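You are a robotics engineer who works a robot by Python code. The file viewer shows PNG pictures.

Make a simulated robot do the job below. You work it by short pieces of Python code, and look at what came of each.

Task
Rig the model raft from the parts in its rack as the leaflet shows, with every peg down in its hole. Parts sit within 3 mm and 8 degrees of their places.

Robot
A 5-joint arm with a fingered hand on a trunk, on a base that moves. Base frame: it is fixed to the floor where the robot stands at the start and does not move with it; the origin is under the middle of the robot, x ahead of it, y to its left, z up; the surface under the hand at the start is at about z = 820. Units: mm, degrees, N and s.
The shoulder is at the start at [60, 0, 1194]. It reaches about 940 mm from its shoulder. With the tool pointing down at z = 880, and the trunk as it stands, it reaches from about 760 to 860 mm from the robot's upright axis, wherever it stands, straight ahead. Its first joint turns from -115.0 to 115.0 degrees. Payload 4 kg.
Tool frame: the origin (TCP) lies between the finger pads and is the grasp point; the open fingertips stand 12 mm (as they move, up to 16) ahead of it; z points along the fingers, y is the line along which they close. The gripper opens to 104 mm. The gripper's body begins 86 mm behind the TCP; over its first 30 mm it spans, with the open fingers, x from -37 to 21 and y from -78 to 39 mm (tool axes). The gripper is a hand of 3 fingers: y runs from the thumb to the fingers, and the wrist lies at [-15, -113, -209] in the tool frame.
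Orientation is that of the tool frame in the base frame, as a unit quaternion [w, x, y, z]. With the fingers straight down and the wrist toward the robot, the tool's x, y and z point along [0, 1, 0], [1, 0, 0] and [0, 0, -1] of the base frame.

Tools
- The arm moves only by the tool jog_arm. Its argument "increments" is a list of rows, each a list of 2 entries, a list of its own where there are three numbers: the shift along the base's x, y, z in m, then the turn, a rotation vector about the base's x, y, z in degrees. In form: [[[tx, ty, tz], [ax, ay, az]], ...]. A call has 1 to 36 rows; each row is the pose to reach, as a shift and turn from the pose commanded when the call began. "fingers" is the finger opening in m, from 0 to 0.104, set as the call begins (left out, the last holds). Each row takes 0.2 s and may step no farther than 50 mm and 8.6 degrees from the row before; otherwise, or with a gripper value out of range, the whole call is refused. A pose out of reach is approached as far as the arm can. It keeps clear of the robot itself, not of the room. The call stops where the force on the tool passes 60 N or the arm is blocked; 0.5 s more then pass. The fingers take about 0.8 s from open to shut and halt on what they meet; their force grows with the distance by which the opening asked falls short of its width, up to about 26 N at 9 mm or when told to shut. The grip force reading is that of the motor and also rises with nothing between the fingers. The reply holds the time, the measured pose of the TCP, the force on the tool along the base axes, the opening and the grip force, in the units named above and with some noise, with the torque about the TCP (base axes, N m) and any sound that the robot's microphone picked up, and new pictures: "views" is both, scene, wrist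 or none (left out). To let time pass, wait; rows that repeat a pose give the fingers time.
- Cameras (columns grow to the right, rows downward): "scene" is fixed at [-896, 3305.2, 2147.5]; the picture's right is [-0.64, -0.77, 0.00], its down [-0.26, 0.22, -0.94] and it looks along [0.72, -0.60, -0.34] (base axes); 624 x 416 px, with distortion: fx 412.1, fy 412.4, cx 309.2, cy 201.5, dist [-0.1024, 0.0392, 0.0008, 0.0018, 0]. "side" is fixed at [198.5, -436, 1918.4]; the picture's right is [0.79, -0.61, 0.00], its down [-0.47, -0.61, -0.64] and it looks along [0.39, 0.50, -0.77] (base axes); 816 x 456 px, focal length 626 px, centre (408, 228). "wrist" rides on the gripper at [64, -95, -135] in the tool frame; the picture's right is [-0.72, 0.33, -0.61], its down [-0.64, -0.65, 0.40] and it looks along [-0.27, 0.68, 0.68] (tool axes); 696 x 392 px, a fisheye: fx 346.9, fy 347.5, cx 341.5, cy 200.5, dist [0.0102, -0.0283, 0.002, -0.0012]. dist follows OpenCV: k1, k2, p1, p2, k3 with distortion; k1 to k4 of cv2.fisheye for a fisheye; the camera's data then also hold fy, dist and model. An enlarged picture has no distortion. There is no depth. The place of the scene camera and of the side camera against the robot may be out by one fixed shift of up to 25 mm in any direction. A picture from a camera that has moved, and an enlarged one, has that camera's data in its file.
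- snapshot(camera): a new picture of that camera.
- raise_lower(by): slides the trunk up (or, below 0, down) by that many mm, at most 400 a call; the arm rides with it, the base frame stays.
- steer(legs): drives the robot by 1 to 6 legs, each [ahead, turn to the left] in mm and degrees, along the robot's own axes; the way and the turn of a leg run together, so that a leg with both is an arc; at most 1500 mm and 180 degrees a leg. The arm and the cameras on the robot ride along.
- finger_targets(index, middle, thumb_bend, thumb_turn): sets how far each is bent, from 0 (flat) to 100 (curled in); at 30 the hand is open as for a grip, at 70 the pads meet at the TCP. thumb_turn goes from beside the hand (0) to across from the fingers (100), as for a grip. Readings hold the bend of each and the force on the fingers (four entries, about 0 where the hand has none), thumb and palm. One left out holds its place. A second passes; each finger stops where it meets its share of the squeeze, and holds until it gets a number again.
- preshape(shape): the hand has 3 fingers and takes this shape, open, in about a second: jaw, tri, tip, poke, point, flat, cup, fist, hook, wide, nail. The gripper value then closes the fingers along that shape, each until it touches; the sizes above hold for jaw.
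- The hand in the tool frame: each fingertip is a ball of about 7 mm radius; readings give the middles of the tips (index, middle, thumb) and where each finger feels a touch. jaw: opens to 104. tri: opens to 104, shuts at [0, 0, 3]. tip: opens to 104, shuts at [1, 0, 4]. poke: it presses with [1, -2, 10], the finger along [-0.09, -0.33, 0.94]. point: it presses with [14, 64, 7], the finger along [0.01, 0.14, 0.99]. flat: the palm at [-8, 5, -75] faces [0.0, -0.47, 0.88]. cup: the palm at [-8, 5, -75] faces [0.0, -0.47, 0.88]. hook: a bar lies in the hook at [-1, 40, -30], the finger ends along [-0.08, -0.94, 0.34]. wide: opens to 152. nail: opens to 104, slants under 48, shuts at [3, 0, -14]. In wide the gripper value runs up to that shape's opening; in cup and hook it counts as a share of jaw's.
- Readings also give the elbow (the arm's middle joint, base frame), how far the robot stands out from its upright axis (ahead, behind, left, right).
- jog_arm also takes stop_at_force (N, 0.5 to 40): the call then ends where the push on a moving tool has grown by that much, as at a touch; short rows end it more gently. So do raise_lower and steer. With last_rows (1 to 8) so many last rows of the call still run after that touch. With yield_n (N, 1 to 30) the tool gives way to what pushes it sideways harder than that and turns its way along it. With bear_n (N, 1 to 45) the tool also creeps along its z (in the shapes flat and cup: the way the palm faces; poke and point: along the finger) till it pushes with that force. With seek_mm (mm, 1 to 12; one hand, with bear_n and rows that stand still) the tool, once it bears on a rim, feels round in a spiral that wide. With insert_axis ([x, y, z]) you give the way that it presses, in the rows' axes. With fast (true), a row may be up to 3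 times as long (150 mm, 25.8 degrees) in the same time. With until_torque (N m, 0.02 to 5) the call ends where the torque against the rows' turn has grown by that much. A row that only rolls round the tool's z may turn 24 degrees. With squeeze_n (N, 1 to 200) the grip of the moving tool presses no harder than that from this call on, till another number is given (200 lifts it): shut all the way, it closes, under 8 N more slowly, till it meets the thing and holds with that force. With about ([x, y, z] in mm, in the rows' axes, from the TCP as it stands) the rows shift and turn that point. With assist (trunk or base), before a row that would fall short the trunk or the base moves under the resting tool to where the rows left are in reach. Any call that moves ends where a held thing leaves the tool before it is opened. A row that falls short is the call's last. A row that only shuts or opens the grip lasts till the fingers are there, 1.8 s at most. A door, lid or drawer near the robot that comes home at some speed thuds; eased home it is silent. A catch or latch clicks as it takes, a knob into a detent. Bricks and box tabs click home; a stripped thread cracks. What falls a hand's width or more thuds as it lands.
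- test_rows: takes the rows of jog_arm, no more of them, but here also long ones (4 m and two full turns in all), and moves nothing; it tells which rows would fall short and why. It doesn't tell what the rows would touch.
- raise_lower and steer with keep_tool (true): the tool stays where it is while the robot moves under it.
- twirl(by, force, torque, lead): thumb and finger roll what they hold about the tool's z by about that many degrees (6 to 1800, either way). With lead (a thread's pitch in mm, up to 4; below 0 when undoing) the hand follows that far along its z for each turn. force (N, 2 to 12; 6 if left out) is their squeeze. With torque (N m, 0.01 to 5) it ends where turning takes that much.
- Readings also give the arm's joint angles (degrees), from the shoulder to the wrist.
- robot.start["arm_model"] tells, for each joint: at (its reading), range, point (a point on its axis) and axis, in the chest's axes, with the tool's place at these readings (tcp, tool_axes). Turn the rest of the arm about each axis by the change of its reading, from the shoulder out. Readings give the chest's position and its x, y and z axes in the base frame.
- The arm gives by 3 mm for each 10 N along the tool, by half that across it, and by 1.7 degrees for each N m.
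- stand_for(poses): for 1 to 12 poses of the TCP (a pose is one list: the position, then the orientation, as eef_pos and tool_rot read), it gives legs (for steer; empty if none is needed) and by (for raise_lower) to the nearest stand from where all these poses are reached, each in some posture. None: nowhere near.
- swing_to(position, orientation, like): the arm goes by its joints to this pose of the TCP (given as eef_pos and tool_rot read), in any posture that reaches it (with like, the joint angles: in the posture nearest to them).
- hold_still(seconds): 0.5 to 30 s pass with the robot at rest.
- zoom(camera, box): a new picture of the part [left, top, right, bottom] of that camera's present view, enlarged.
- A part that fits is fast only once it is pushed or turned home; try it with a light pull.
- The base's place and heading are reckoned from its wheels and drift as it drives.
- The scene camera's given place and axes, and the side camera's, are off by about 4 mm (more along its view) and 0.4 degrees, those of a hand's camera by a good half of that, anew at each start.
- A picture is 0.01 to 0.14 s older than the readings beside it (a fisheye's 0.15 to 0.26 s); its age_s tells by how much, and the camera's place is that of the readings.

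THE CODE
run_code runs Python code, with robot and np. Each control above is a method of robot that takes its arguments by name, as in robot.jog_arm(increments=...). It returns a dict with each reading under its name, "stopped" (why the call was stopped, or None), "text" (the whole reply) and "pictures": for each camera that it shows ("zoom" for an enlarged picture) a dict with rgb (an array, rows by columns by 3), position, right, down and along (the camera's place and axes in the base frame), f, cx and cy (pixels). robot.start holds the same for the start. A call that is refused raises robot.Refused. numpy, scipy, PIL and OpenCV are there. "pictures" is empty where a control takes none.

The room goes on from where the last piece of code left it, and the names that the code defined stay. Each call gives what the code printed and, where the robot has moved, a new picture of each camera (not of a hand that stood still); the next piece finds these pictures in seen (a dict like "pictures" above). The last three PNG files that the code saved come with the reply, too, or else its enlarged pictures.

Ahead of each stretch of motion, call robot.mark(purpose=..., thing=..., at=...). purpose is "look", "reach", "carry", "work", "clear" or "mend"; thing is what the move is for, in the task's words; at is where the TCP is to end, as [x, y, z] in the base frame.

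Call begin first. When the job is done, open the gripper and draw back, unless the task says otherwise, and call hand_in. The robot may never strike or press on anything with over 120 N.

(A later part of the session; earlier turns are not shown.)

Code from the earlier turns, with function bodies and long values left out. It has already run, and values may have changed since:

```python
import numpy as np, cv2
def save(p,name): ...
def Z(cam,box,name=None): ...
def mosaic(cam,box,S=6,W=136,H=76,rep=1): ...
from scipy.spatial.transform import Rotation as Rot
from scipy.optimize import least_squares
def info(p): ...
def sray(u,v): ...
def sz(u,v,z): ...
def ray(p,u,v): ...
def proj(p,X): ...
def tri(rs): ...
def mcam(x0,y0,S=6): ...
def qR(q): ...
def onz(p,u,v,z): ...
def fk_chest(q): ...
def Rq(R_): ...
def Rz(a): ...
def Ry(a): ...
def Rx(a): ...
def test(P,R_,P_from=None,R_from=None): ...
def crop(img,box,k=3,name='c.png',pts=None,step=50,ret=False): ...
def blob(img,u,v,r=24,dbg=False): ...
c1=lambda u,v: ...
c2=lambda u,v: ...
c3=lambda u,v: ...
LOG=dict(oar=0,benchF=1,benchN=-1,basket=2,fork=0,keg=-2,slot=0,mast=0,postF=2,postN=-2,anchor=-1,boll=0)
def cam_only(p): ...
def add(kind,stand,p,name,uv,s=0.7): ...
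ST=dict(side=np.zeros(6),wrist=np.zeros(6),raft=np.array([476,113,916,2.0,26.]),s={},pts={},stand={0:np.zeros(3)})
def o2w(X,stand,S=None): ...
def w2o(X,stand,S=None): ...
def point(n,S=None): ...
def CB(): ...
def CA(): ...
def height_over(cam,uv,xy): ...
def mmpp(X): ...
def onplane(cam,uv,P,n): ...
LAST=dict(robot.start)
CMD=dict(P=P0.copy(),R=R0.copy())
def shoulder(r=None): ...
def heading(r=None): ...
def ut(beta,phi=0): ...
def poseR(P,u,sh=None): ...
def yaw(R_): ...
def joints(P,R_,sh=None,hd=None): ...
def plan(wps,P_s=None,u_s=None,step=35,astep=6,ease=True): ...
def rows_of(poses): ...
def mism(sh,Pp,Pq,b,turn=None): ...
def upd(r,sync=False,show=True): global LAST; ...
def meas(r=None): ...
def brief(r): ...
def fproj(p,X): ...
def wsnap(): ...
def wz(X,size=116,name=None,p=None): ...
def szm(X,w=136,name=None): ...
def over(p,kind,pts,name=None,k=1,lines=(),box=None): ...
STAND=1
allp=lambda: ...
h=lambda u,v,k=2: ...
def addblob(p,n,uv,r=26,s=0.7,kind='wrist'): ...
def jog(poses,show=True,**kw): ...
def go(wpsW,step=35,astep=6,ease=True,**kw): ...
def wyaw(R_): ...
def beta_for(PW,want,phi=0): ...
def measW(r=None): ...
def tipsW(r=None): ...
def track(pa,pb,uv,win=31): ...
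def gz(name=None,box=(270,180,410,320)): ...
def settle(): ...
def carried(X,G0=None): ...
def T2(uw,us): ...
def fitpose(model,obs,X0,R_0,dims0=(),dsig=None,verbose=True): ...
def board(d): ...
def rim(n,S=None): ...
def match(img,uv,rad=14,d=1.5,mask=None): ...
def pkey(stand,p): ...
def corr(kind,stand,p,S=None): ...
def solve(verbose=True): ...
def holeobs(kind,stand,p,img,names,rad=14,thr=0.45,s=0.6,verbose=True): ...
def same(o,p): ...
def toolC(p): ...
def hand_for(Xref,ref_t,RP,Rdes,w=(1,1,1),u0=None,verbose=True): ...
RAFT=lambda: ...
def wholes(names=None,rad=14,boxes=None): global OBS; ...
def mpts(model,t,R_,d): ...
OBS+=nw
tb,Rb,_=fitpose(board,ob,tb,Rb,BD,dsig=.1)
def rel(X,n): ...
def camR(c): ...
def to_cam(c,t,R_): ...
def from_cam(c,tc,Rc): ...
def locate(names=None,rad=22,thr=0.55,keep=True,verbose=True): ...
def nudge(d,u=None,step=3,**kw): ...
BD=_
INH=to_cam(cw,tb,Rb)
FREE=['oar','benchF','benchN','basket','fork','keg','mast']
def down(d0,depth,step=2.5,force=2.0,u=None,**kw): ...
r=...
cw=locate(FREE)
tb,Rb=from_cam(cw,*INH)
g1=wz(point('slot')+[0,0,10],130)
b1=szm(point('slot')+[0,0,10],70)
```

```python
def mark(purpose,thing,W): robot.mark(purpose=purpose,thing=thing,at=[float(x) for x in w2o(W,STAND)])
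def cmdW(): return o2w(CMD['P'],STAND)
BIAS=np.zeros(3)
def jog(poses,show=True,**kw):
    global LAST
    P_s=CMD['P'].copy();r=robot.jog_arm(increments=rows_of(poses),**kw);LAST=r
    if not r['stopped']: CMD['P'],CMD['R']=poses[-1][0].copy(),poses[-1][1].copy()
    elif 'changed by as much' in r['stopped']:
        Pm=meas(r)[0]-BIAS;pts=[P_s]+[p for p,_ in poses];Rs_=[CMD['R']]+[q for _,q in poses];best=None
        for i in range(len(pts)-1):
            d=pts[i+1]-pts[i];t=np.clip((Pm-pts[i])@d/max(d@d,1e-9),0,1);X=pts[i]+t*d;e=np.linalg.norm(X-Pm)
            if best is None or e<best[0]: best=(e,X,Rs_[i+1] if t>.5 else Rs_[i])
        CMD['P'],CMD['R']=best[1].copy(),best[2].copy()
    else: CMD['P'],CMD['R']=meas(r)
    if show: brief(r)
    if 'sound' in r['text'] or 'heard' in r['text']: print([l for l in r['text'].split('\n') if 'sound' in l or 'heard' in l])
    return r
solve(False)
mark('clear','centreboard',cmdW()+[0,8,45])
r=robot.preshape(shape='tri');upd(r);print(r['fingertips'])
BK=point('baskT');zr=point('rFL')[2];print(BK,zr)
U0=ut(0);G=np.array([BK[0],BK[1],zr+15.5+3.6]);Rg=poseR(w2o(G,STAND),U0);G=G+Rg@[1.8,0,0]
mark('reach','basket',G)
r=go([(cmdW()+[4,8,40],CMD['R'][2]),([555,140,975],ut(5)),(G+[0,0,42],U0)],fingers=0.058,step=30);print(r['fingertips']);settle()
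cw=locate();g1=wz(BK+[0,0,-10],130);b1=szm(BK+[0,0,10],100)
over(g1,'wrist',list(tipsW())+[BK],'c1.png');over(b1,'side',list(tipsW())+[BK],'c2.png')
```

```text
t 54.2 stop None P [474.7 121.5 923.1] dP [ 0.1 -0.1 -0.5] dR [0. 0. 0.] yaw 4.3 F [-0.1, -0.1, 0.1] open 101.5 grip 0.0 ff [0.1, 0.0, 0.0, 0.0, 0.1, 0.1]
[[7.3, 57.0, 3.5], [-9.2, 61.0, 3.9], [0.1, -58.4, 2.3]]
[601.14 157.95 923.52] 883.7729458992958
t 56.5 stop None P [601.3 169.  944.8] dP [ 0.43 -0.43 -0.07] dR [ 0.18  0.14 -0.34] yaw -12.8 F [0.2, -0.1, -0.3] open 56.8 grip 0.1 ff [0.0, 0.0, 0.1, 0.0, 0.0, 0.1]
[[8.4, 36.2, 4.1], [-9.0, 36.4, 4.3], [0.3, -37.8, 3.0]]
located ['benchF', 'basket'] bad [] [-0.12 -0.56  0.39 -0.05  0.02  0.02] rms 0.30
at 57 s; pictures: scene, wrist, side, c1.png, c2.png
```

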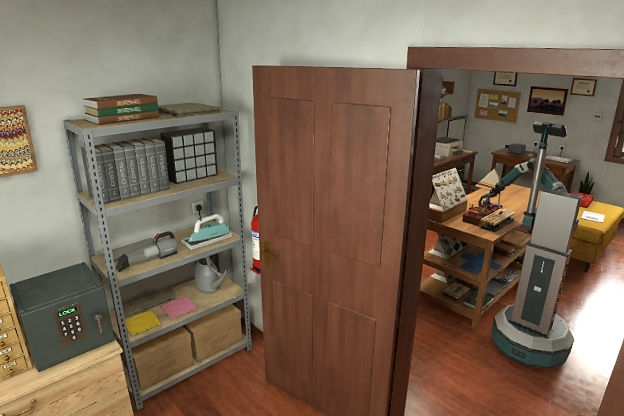

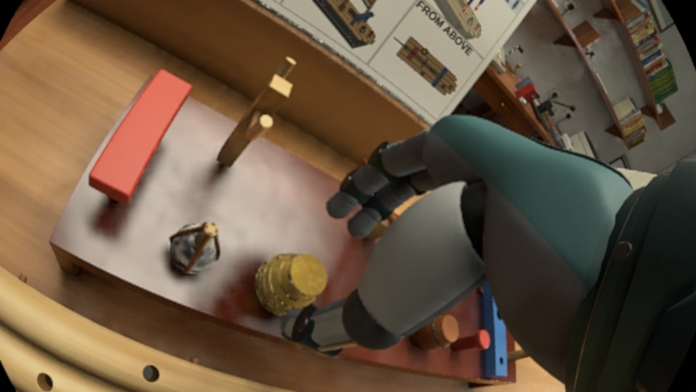

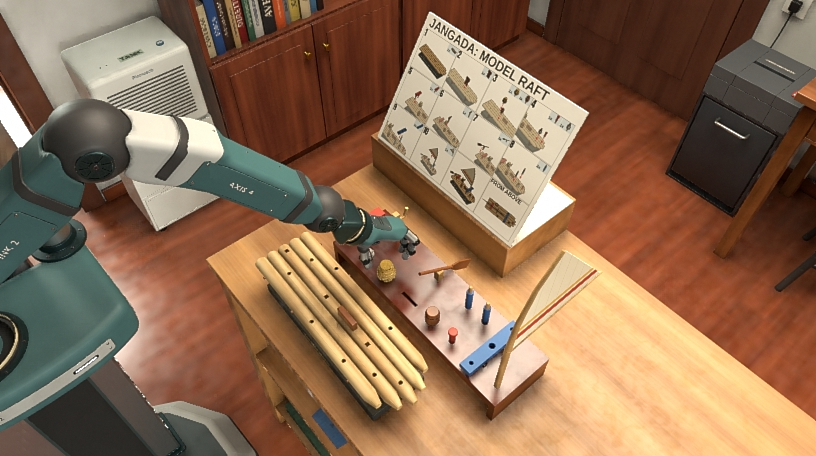

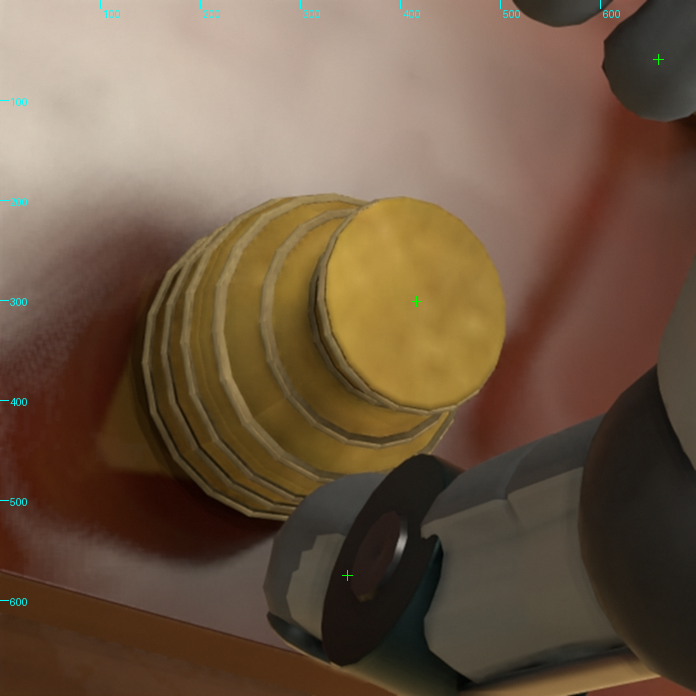

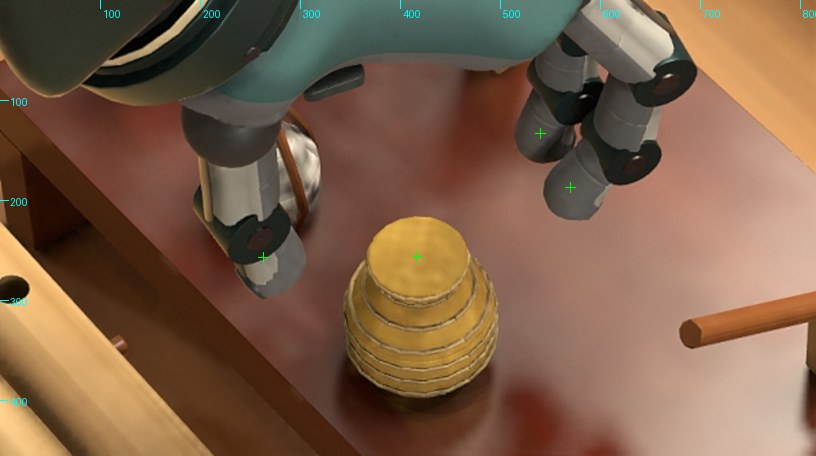

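```python
def grip(sq=10,n=1,**kw):
    return jog([(CMD['P'].copy(),CMD['R'].copy())]*n,fingers=0.0,squeeze_n=sq,**kw)
def fing(r=None):
    r=r or LAST;print(r['fingertips'],r.get('touch'),'T',r['ft_torque'],'Fm',r.get('mean force'))
G=np.array([BK[0],BK[1],zr+15.5+3.8])+[0.3,0,0]
r=go([(G,U0)],step=14,stop_at_force=4)
r=grip(10);fing()
```

```text
t 59.1 stop None P [600.3 166.8 903.7] dP [-0.5  -0.88  0.63] dR [ 0.09  0.07 -0.19] yaw -12.8 F [-0.3, 0.4, 0.9] open 57.1 grip 0.1 ff [0.0, 0.0, 0.0, 0.1, 0.0, 0.0]
t 61.0 stop None P [600.3 166.9 904.1] dP [-0.5  -0.78  1.03] dR [ 0.09  0.07 -0.19] yaw -12.8 F [0.1, -0.7, 1.5] open 29.4 grip 6.8 ff [3.6, 4.1, 0.1, 0.0, 7.0, 0.1]
[[8.2, 21.8, 3.8], [-8.5, 21.0, 3.9], [-0.1, -23.8, 3.0]] [[7.1, 16.3, 4.1], [-6.0, 15.7, 4.0], [1.5, -17.5, 2.4]] T [-0.04, 0.01, -0.04] Fm [0.05, -0.04, -0.02]
at 61 s; pictures: scene, wrist, side
```

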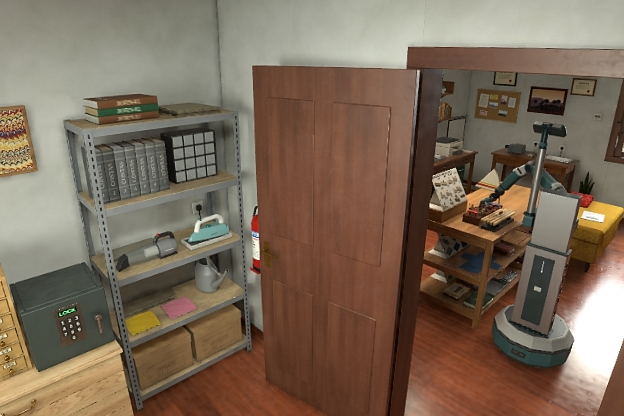

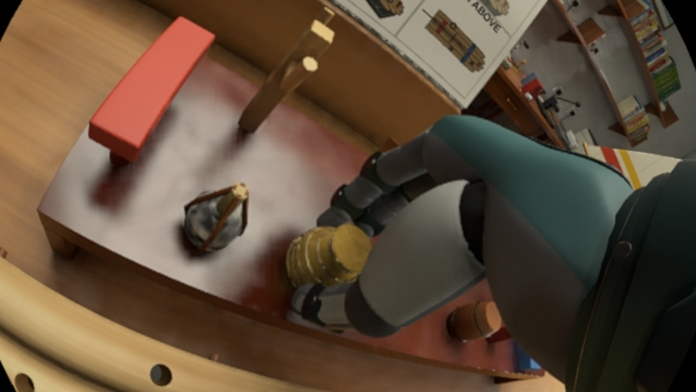

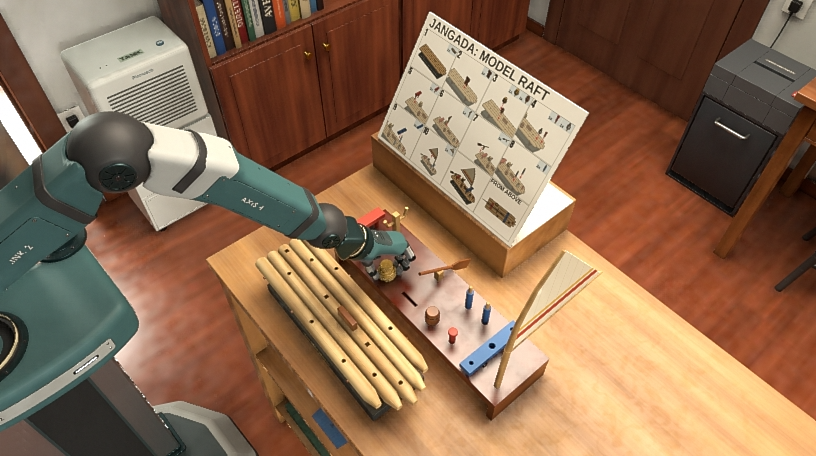

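```python
GW=(cmdW(),Rz(ST['stand'][STAND][2])@CMD['R'])
Hh=point('basket');dz=Hh[2]-zr
mark('carry','basket',[Hh[0],Hh[1],GW[0][2]+dz])
r=go([(cmdW()+[0,0,24],U0)],step=8,ease=False,stop_at_force=4)
if not r['stopped']:
    tgt=np.array([Hh[0],Hh[1],GW[0][2]+dz+27])
    r=go([(cmdW()+[-4,3,28],U0),(tgt+[18,-14,10],U0),(tgt,U0)],step=22);fing();settle()
    cw=locate()
    g1=wz(Hh+[0,0,25],130);b1=szm(Hh+[0,0,30],70)
    over(g1,'wrist',[],'c1.png',k=2,lines=[rim('basket')]);over(b1,'side',[],'c2.png',k=2,lines=[rim('basket')])
```

```text
t 62.4 stop None P [600.5 166.  928.6] dP [-0.3  -1.68  1.53] dR [ 0.09  0.07 -0.19] yaw -12.8 F [0.0, -0.7, -0.3] open 28.9 grip 6.9 ff [3.6, 4.0, 0.0, 0.0, 7.1, 0.0]
t 64.4 stop None P [520.9 227.3 954.1] dP [-2.18 -0.36  0.17] dR [ 0.26  0.22 -0.47] yaw -8.8 F [0.5, -0.4, 0.1] open 28.9 grip 6.8 ff [3.6, 4.0, 0.0, 0.0, 6.9, 0.0]
[[7.6, 20.7, 4.2], [-8.0, 19.8, 4.4], [-0.1, -23.8, 3.0]] [[6.1, 17.2, 3.6], [-6.1, 16.8, 4.6], [1.3, -18.1, 3.0]] T [0.01, -0.03, 0.04] Fm None
located ['oar', 'benchF', 'benchN', 'fork', 'postF'] bad [] [-0.41 -0.47 -0.58  0.04  0.07  0.01] rms 0.31
at 65 s; pictures: scene, wrist, side, c1.png, c2.png
```

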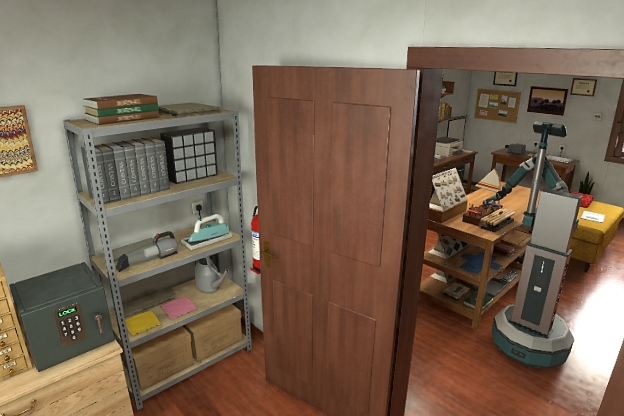

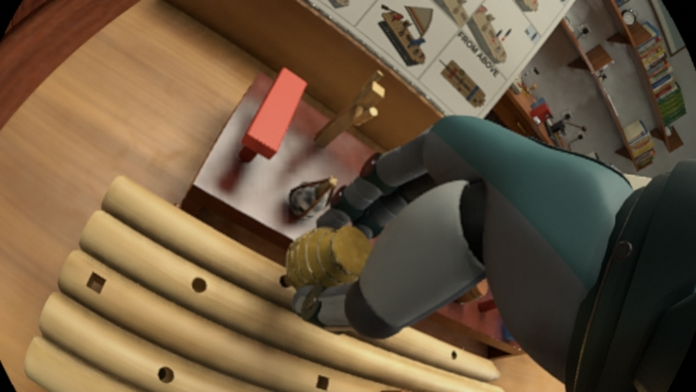

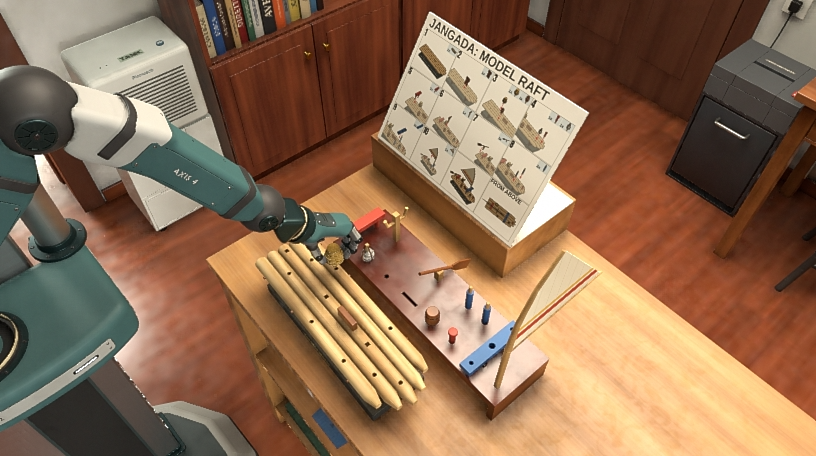

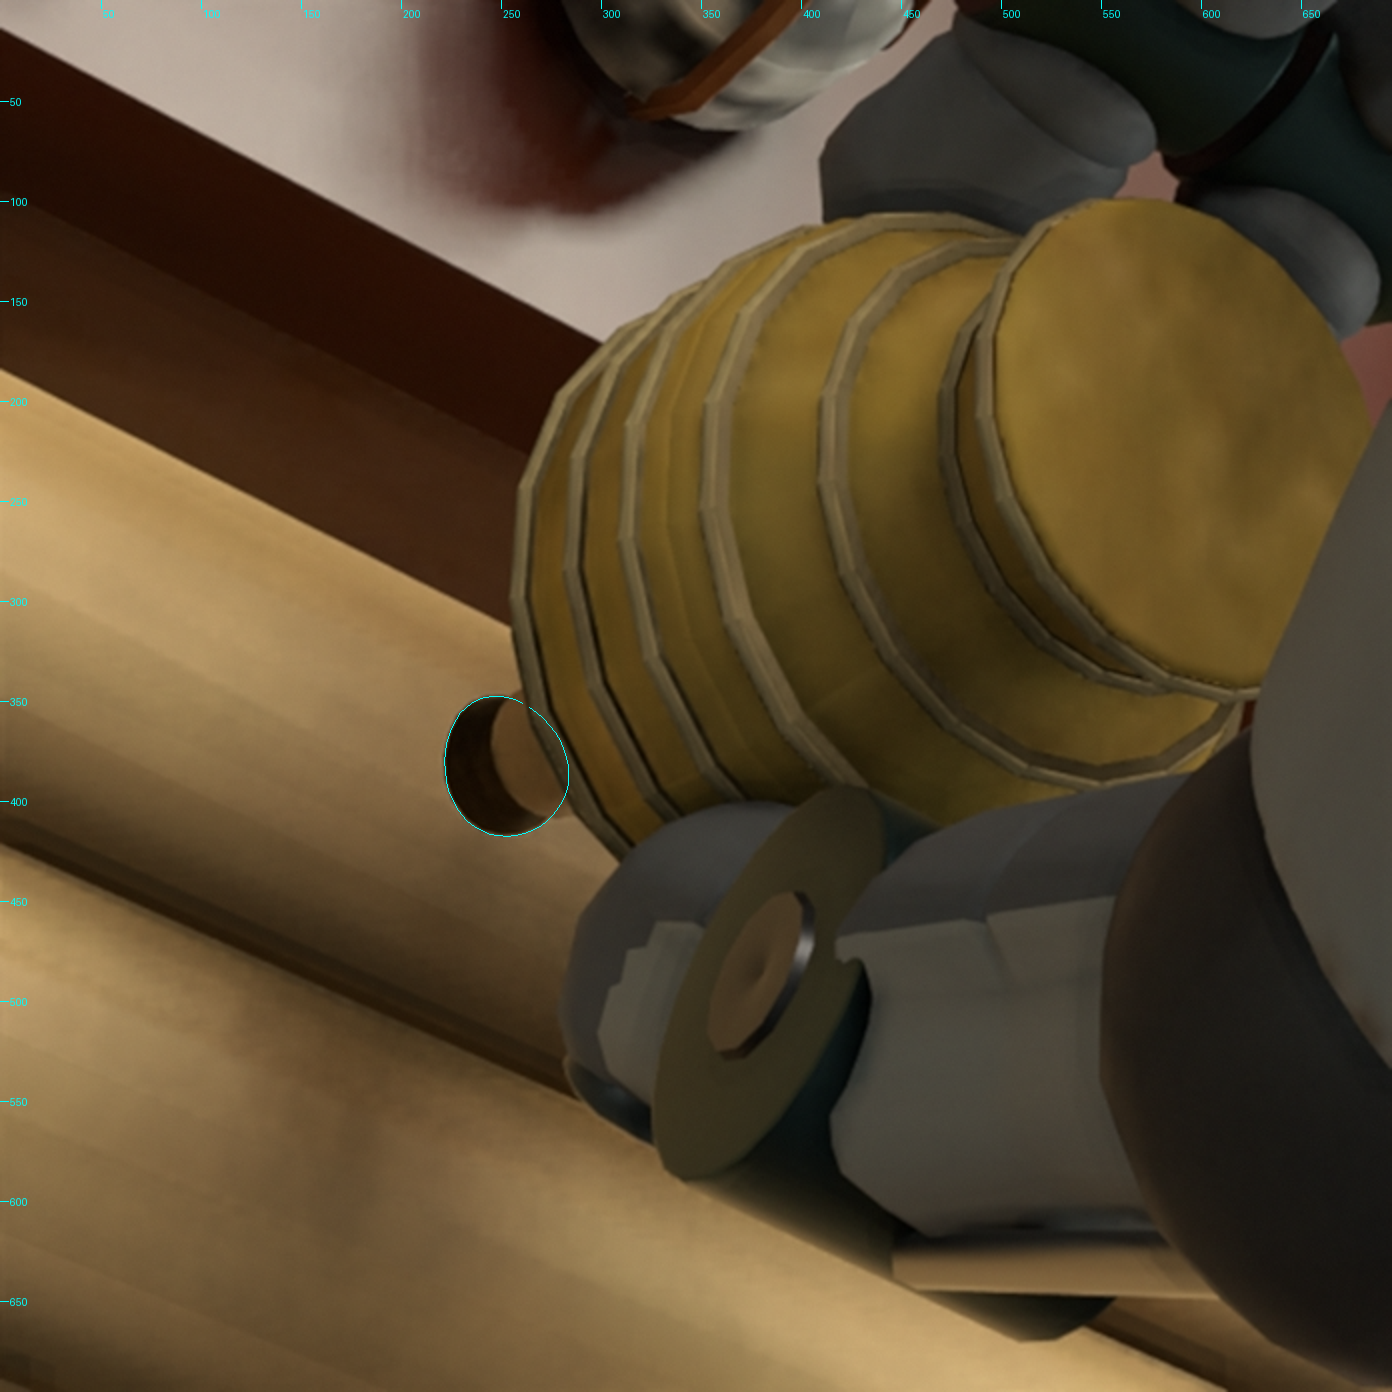

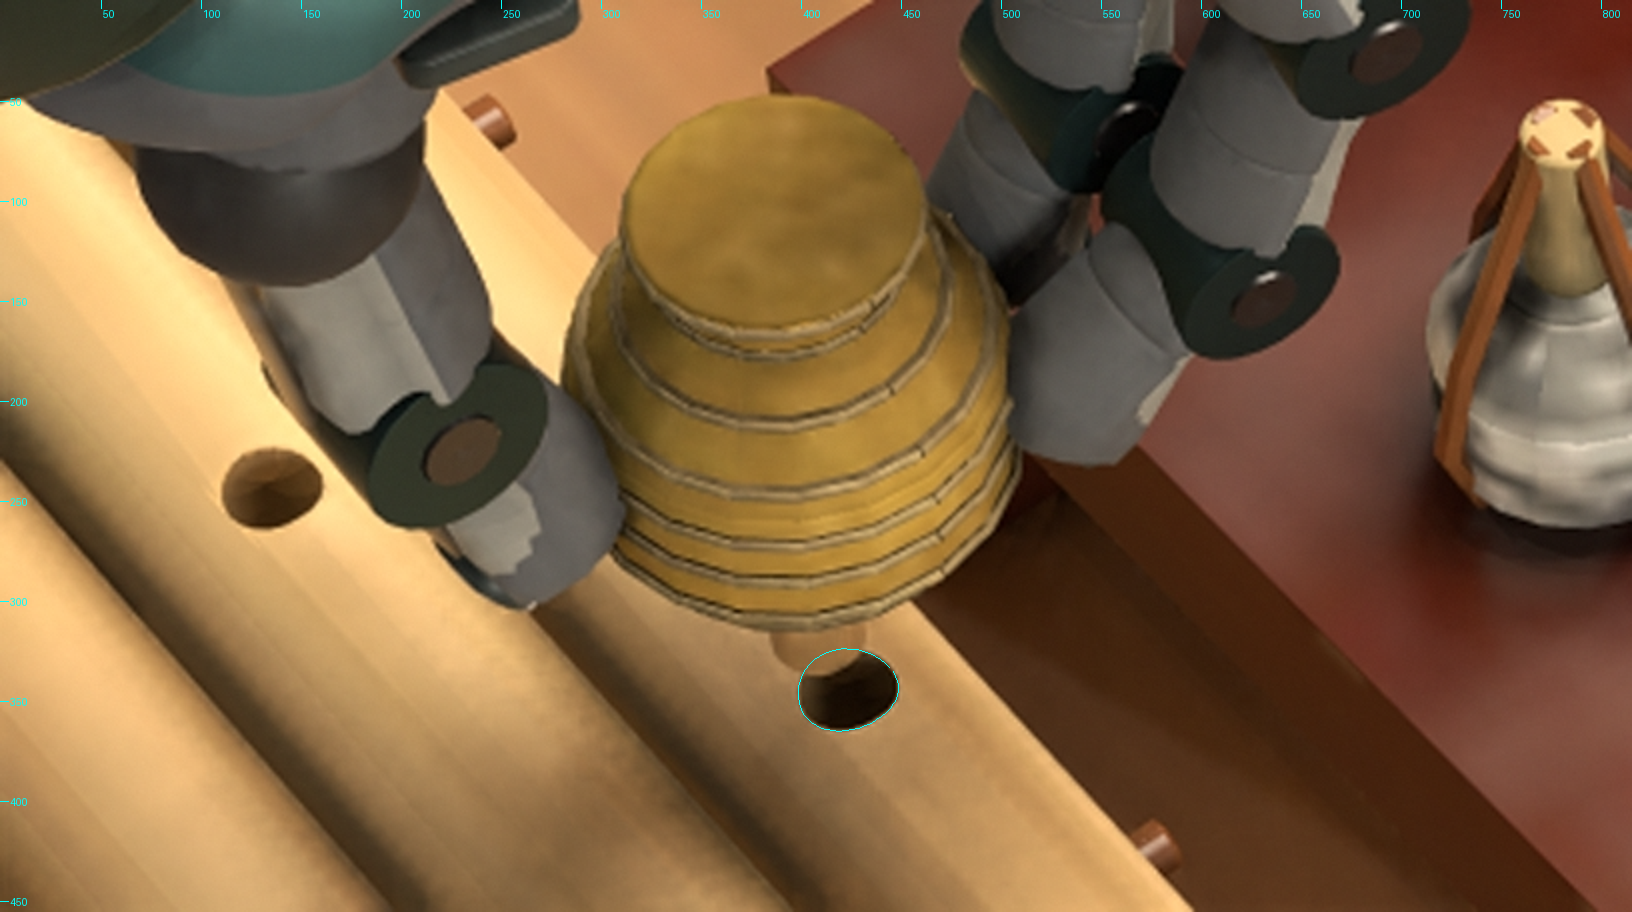

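```python
def ray_peg_dist(o,d,tip,ax,r=4.0,rho=1.5,Lc=14):
    e1=np.cross(ax,[0,1,0]);e1/=np.linalg.norm(e1);e2=np.cross(ax,e1);B_=np.array([e1,e2,ax])
    o=B_@(o-tip);d=B_@d;t0=-(o@d);t=t0+np.linspace(-25,25,501);X=o+t[:,None]*d
    a=np.hypot(X[:,0],X[:,1])-(r-rho);b=np.maximum(rho-X[:,2],X[:,2]-Lc)
    return (np.hypot(np.maximum(a,0),np.maximum(b,0))+np.minimum(np.maximum(a,b),0)).min()-rho
def fitpeg(sil,tops,tip0,L0,Lsig=3,r=4.0,rho=1.5,asig=3):
    def un(x):
        ax=np.array([x[3],x[4],1]);return x[:3],ax/np.linalg.norm(ax),x[5]
    def res(x):
        tip,ax,L_=un(x);rr=[ray_peg_dist(*ray(c,*uv),tip,ax,r,rho)/.12 for c,uv in sil]
        for c,uv in tops:
            o,d=ray(c,*uv);rr+=list(np.cross(tip+ax*L_-o,d)/.25)
        return np.r_[rr,(L_-L0)/Lsig,x[3:5]/np.radians(asig)]
    s=least_squares(res,np.r_[tip0,0,0,L0],diff_step=None,x_scale=[1,1,1,.02,.02,1],jac='3-point');tip,ax,L_=un(s.x)
    sd=np.sqrt(np.diag(np.linalg.pinv(s.jac.T@s.jac)))
    print('tip',tip,'lean deg',np.degrees(ax[:2]),'L %.1f'%L_,'rms %.2f'%np.sqrt(np.mean(s.fun**2)),'sd',sd[:3]);return tip,ax,L_
cw=corr('wrist',STAND,g1);cs=corr('side',0,b1)
sil=[(cs,h(*uv)) for uv in [(770,635),(776,655),(795,671),(820,676),(845,669),(861,655),(867,632)]]+[(cw,h(*uv)) for uv in [(520,692),(500,709),(491,740),(497,775),(517,803),(545,817),(568,816)]]
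tip,ax,L_=fitpeg(sil,[(cs,h(774,210)),(cw,h(1187,442))],Hh+[-1,0,6],60)
print(rel(tip,'basket'),'expected top',BK+(cmdW()-GW[0]),tip+ax*L_)
```

```text
tip [522.86 219.62 914.  ] lean deg [ 1.09 -0.51] L 59.0 rms 0.53 sd [0.06 0.05 0.1 ]
[-1.51  0.87  6.36] expected top [524.1  218.8  974.38] [523.98 219.09 973.03]
at 65 s; pictures: none, as the robot has not moved
```

```python
def cmdRW(): return Rz(ST['stand'][STAND][2])@CMD['R']
def insert_poses(target,tip,ax,depth,step=2.5,above=2.0,u=None):
    R_=cmdRW();ref=R_.T@(tip-cmdW());u=R_.T@ax if u is None else u;Qs=Rz(ST['stand'][STAND][2])
    h0=tip[2]-target[2];zs=([max((h0+above)/2,above+.5)] if h0>above+1.5 else [])+[min(above,h0)]+list(np.linspace(min(above,h0),-depth,int(np.ceil((depth+min(above,h0))/step))+1)[1:])
    poses=[]
    for z in zs:
        X=target+[0,0,z];P=X.copy()
        for i in range(5): Rr=poseR(w2o(P,STAND),u);P=X-Qs@Rr@ref
        poses.append((w2o(P,STAND),Rr))
    return poses,ref
def tipnow(ref): return cmdW()+cmdRW()@ref
ps,ref=insert_poses(Hh,tip,ax,22)
r=jog(ps,stop_at_force=3);print(rel(tipnow(ref),'basket'));fing();settle()
b1=szm(Hh+[0,0,20],70);over(b1,'side',[Hh+[0,0,39.7]],'c2.png',k=1)
```

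```text
t 67.8 stop None P [523.4 227.1 928.4] dP [-0.47 -0.11  2.8 ] dR [ 0.19  0.22 -0.17] yaw -8.0 F [-0.3, -0.9, 2.5] open 29.1 grip 9.2 ff [3.3, 4.0, 0.1, 0.1, 7.9, 0.0]
[ -0.  -0. -22.]
[[7.6, 20.7, 4.2], [-8.9, 20.0, 4.6], [0.7, -23.7, 3.0]] [[6.3, 15.6, 3.2], [-5.7, 15.2, 3.5], [0.8, -18.5, 2.7]] T [0.03, 0.06, 0.03] Fm None
at 68 s; pictures: scene, wrist, side, c2.png
```

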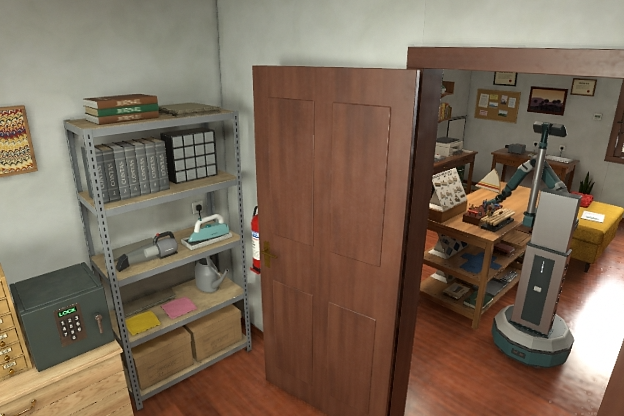

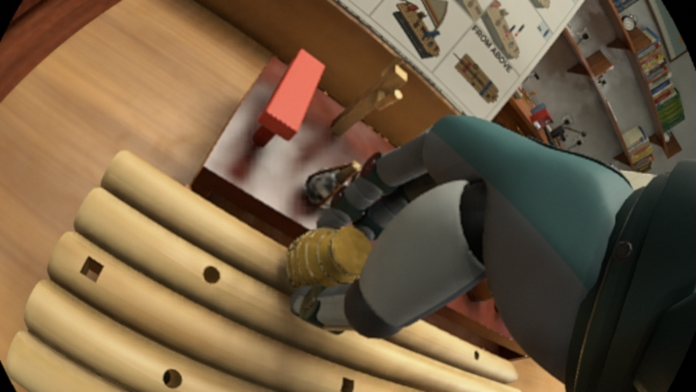

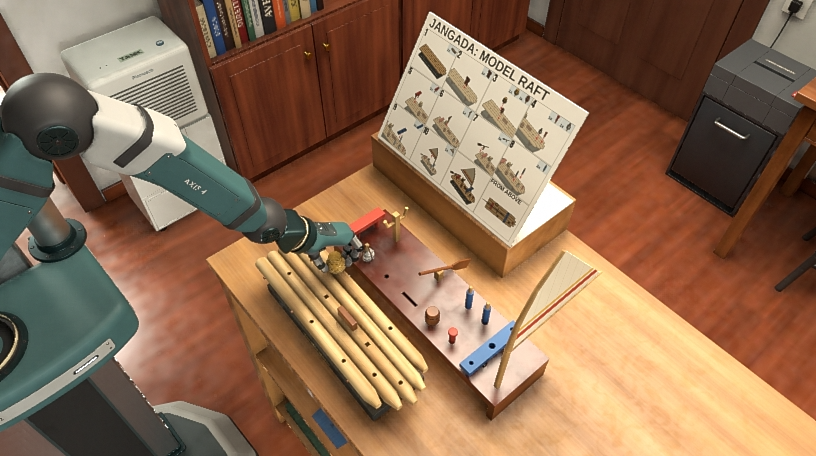

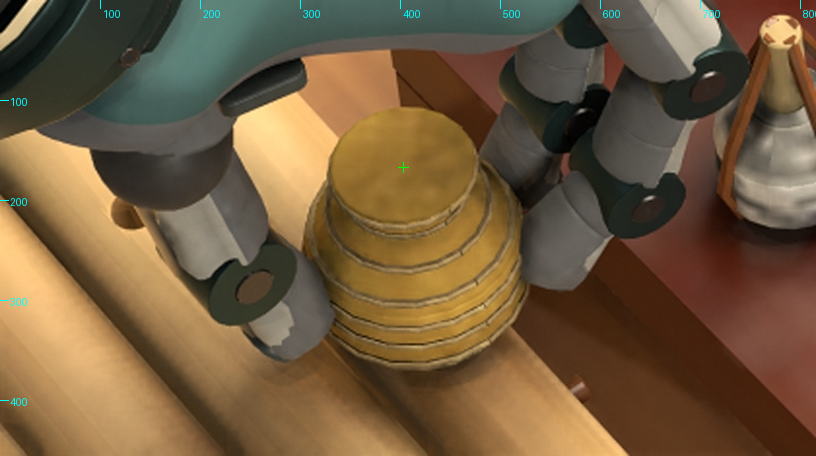

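```python
def release(thing,opening,up=42,lead=(0,0,0)):
    mark('clear',thing,cmdW()+[0,0,up])
    P_=CMD['P']+[0,0,1.0]
    return jog([(P_,CMD['R'].copy())],fingers=opening,show=False)
KG=point('kegT');print(KG,zr)
release('basket',0.050)
G=np.array([KG[0],KG[1],zr+18+3.8])+[0.5,0,0]
mark('reach','keg',G)
r=go([(cmdW()+[0,-1,38],U0),([560,130,985],U0),(G+[-3,8,52],U0),(G+[0,0,30],U0)],step=30)
r=go([(G,U0)],step=10,ease=False,stop_at_force=4)
b1=szm(KG,80);over(b1,'side',list(tipsW()),'c2.png');b2=szm(Hh+[0,0,20],70);over(b2,'side',[Hh+[0,0,39.7]],'c1.png',k=1)
```

```text
[608.28  22.82 919.74] 883.7729458992958
t 71.9 stop None P [608.3  32.3 937.2] dP [-1.36 -0.35  1.63] dR [ 0.22  0.28 -0.08] yaw -23.4 F [0.5, -0.3, -0.2] open 49.5 grip 0.0 ff [0.0, 0.1, 0.0, 0.1, 0.0, 0.1]
t 73.5 stop None P [609.5  31.1 905.7] dP [-0.16 -1.55  0.13] dR [ 0.16  0.38 -0.08] yaw -23.4 F [-0.2, -0.5, -0.7] open 49.5 grip 0.1 ff [0.0, 0.1, 0.1, 0.0, 0.0, 0.0]
at 74 s; pictures: scene, wrist, side, c2.png, c1.png
```

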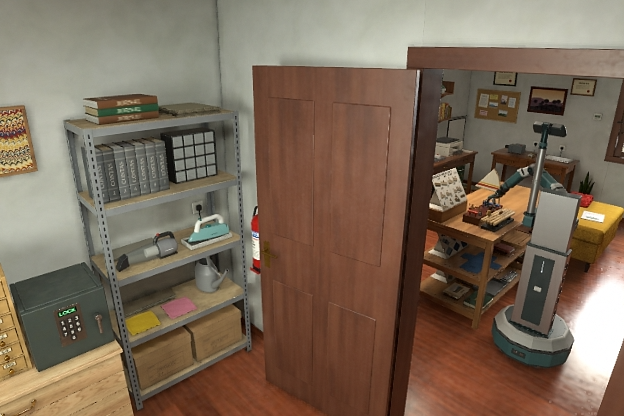

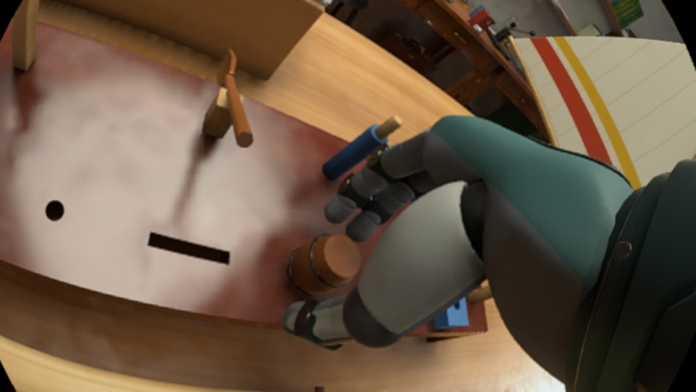

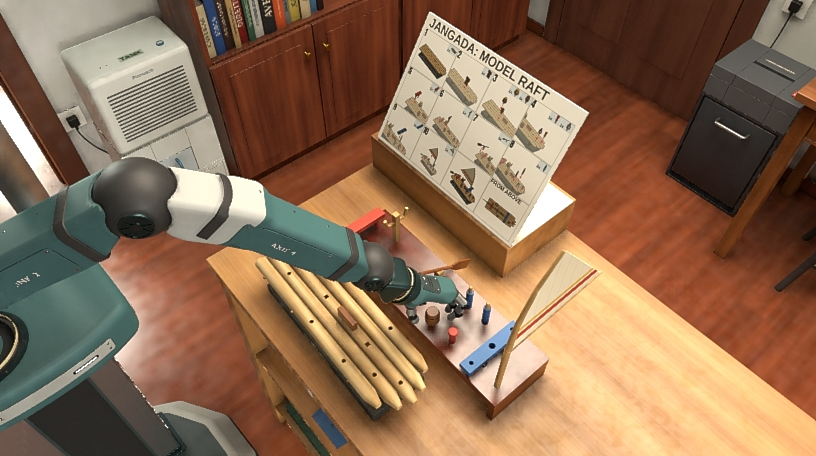

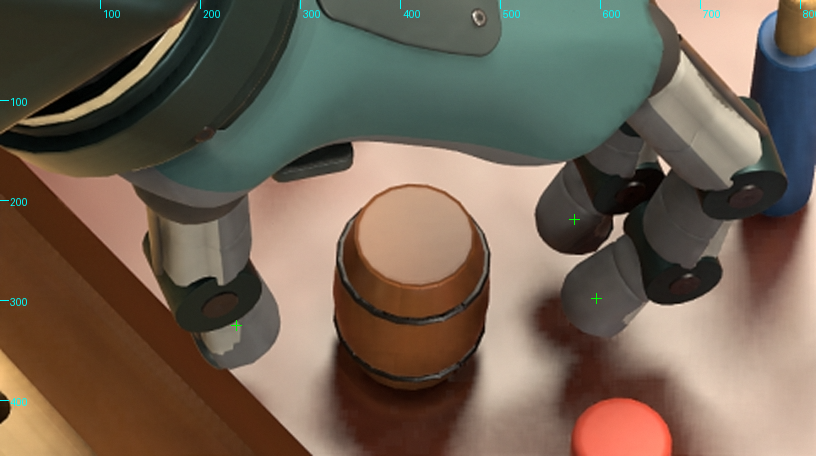

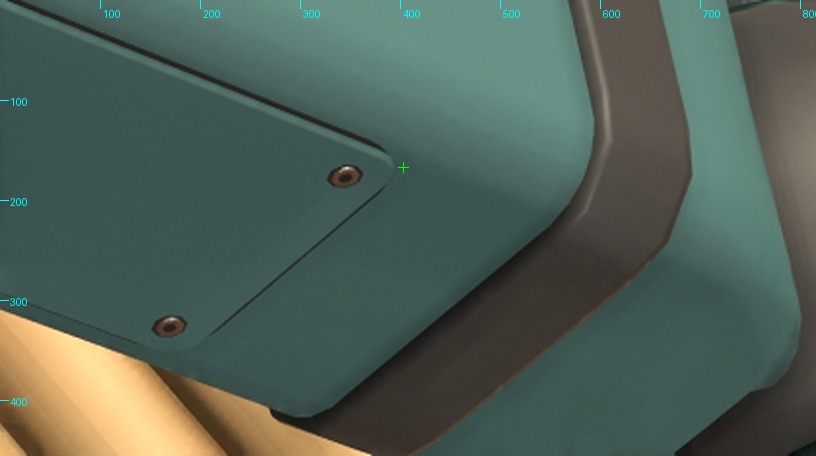

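```python
r=grip(10);fing()
GW=(cmdW(),cmdRW());Hh=point('keg');dz=Hh[2]-zr
mark('carry','keg',[Hh[0],Hh[1],GW[0][2]+dz])
if np.hypot(*r['contact_force'][:2])<2.5:
    r=go([(cmdW()+[0,0,23],U0)],step=8,ease=False,stop_at_force=4)
    if not r['stopped']:
        tgt=np.array([Hh[0],Hh[1],GW[0][2]+dz+25.5])
        r=go([(cmdW()+[-6,4,30],U0),([520,82,982],U0),([455,125,984],U0),(tgt+[2,-1,14],U0),(tgt,U0)],step=28);fing();settle()
        cw=locate()
        g1=wz(Hh+[0,0,25],130);b1=szm(Hh+[0,0,30],70)
        over(g1,'wrist',[],'c1.png',k=2,lines=[rim('keg')]);over(b1,'side',[],'c2.png',k=2,lines=[rim('keg')])
```

```text
t 75.0 stop None P [609.5  31.  905.9] dP [-0.16 -1.65  0.33] dR [ 0.16  0.38 -0.08] yaw -23.4 F [0.1, -0.5, -0.3] open 22.0 grip 9.4 ff [3.1, 2.3, 0.1, 0.1, 5.2, 0.1]
[[9.3, 16.6, 3.8], [-8.5, 15.5, 4.3], [0.5, -21.0, 3.4]] [[6.9, 12.0, 3.8], [-4.7, 11.8, 4.1], [-0.5, -14.4, 3.4]] T [-0.03, -0.02, 0.01] Fm [0.07, 0.2, 0.07]
t 76.4 stop None P [608.6  31.7 930.5] dP [-1.06 -0.95  1.93] dR [ 0.32  0.35 -0.08] yaw -23.4 F [-0.3, -0.2, 0.7] open 20.0 grip 9.4 ff [5.6, 3.8, 0.0, 0.1, 9.3, 0.0]
t 79.1 stop None P [422.7 152.7 956.3] dP [ 0.77 -0.74  1.37] dR [ 0.47  0.33 -0.46] yaw -19.4 F [0.0, -0.4, 0.0] open 20.0 grip 10.2 ff [5.4, 3.8, 0.0, 0.1, 9.2, 0.0]
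[[9.3, 16.6, 3.8], [-8.5, 15.5, 4.3], [-0.7, -20.0, 3.2]] [[7.0, 12.2, 2.7], [-6.7, 11.6, 4.0], [0.3, -16.1, 4.1]] T [0.0, -0.01, 0.04] Fm None
located ['oar', 'benchF', 'benchN', 'fork', 'keg'] bad [] [-0.99 -0.57  0.4  -0.03  0.01 -0.07] rms 0.46
at 80 s; pictures: scene, wrist, side, c1.png, c2.png
```

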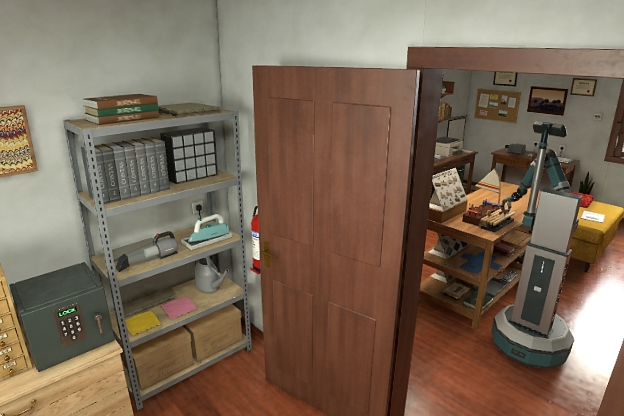

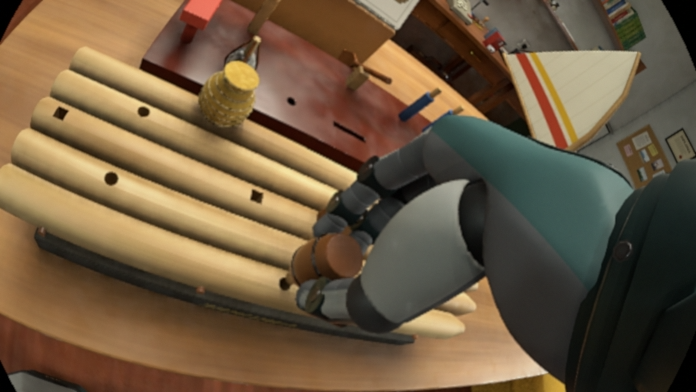

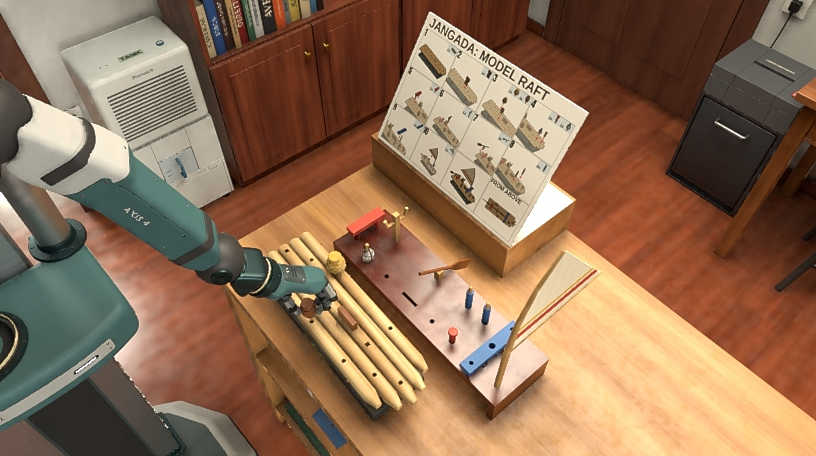

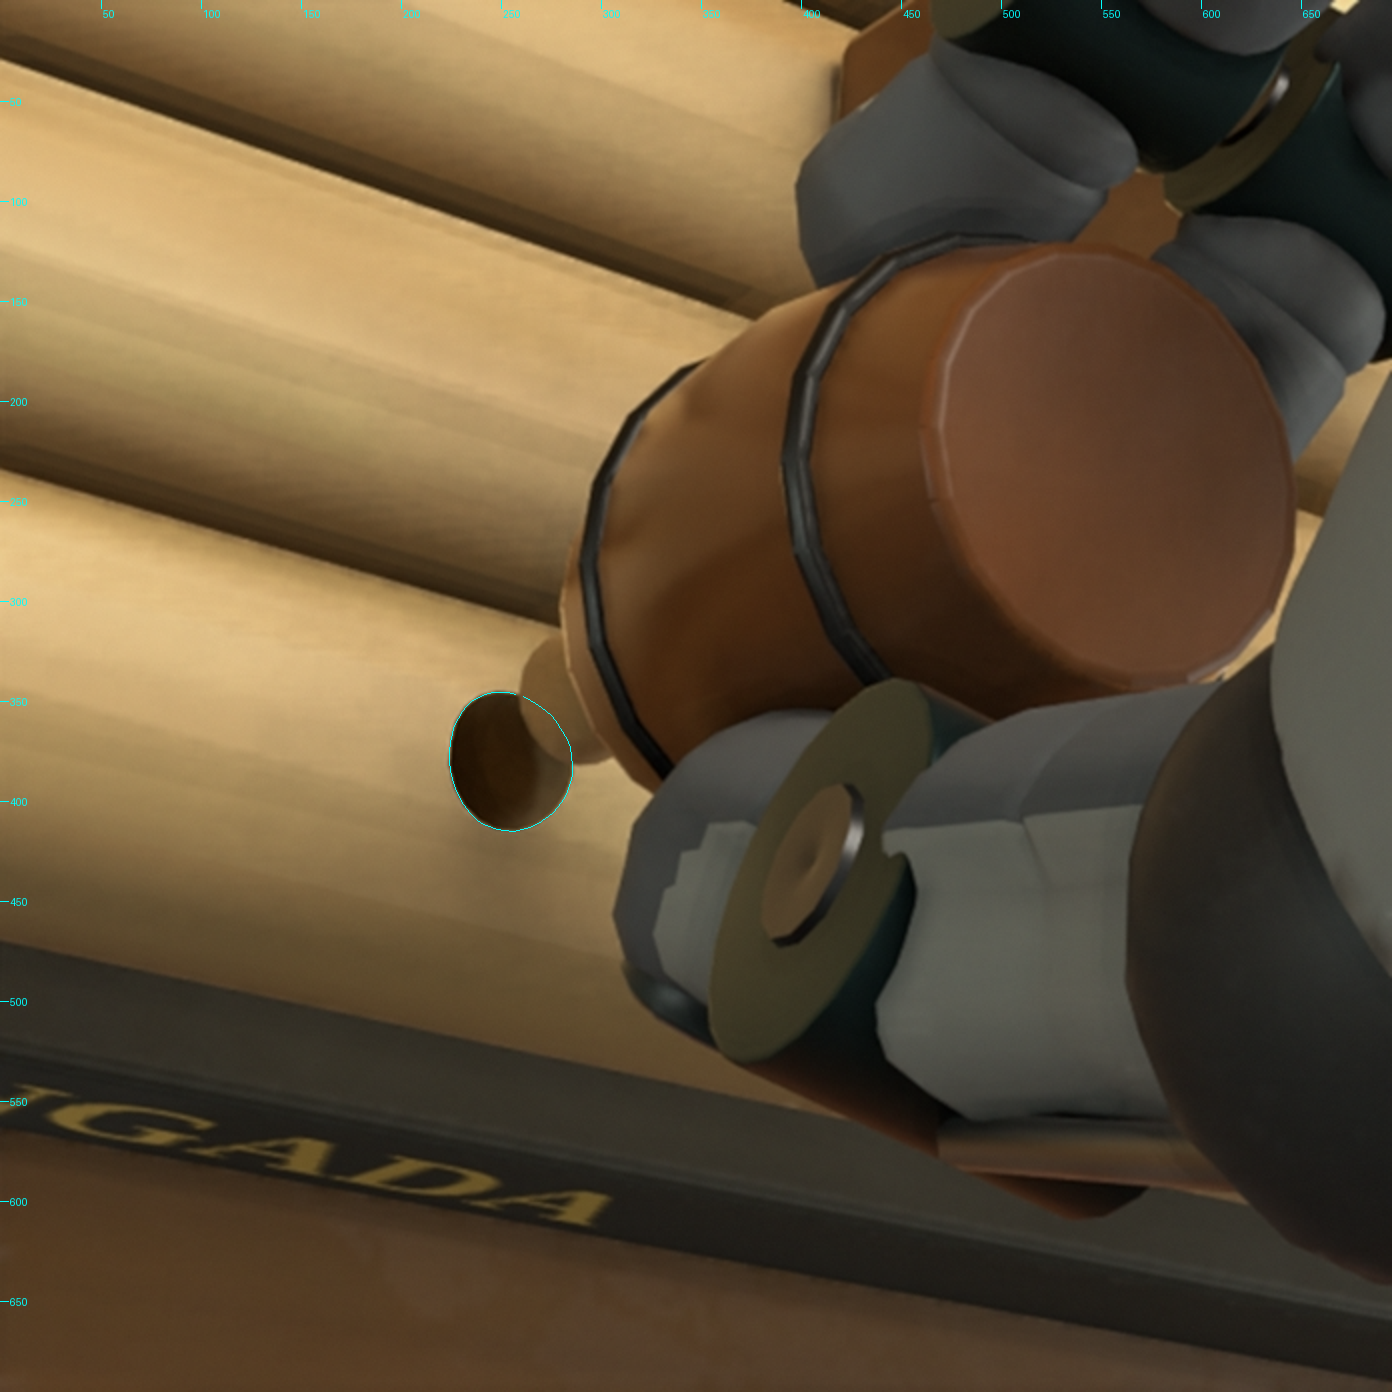

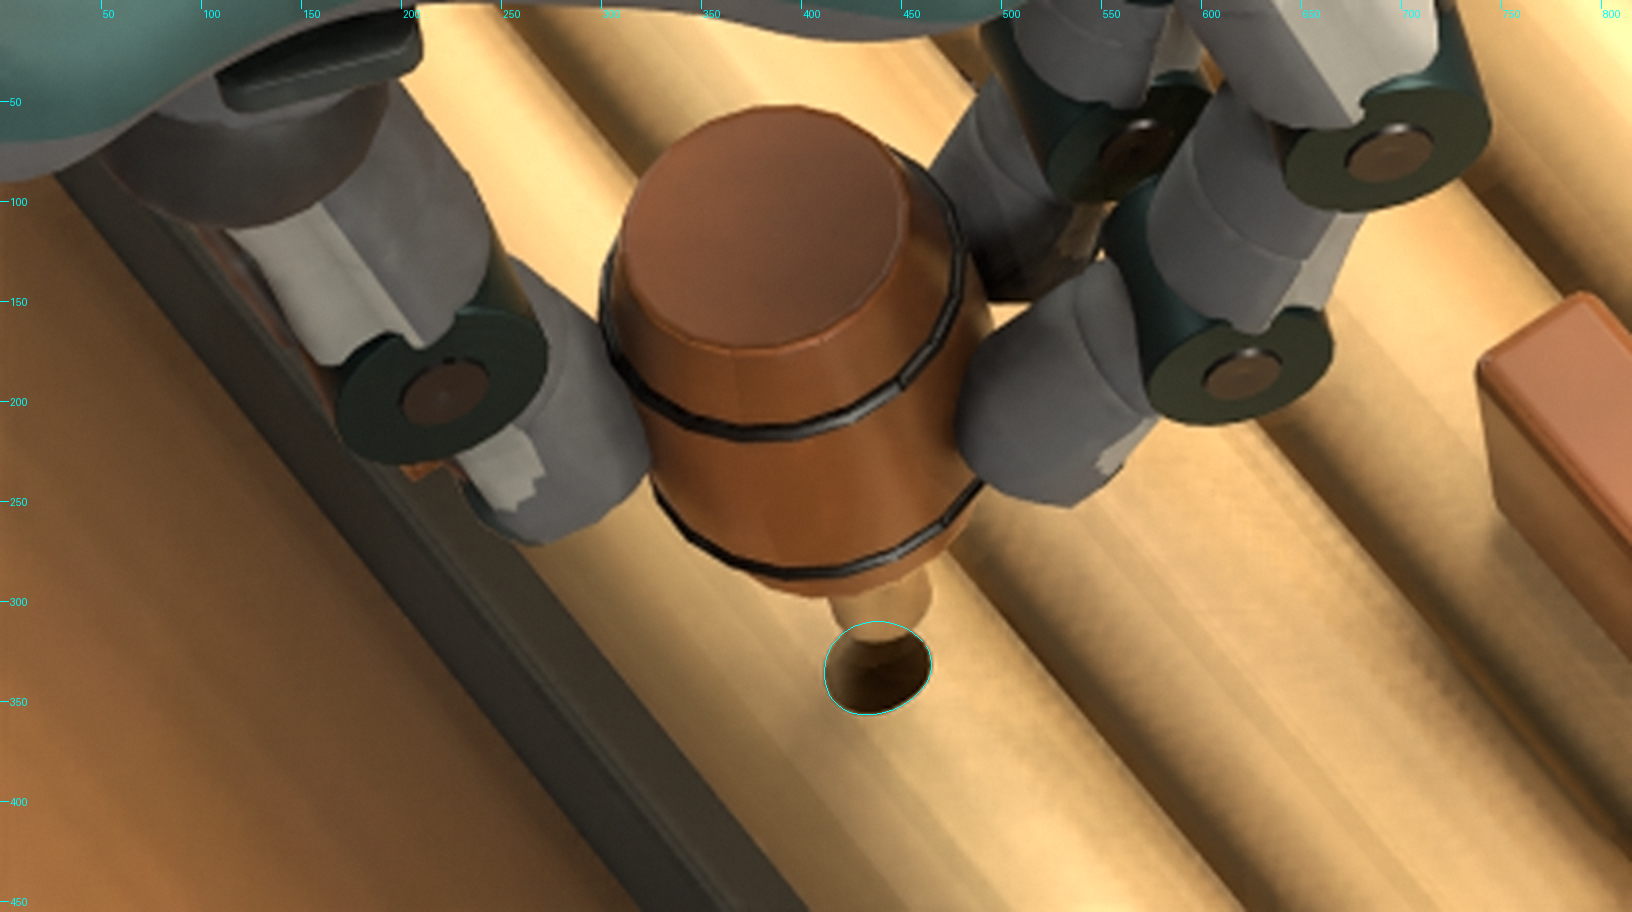

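```python
cw=corr('wrist',STAND,g1);cs=corr('side',0,b1)
def SIL(sd,wr): return [(cs,h(*uv)) for uv in sd]+[(cw,h(*uv)) for uv in wr]
sil=SIL([(830,600),(838,622),(858,638),(883,642),(910,633),(927,613),(931,590)],[(555,636),(532,655),(520,688),(524,725),(545,752),(578,766),(600,763)])
tip,ax,L_=fitpeg(sil,[(cs,h(763,228)),(cw,h(1113,462))],Hh+[1,0,6],55,asig=6)
print(rel(tip,'keg'))
```

```text
tip [424.18 145.88 914.61] lean deg [-2.46  1.6 ] L 55.1 rms 0.61 sd [0.05 0.06 0.1 ]
[1.77 0.11 6.98]
at 80 s; pictures: none, as the robot has not moved
```

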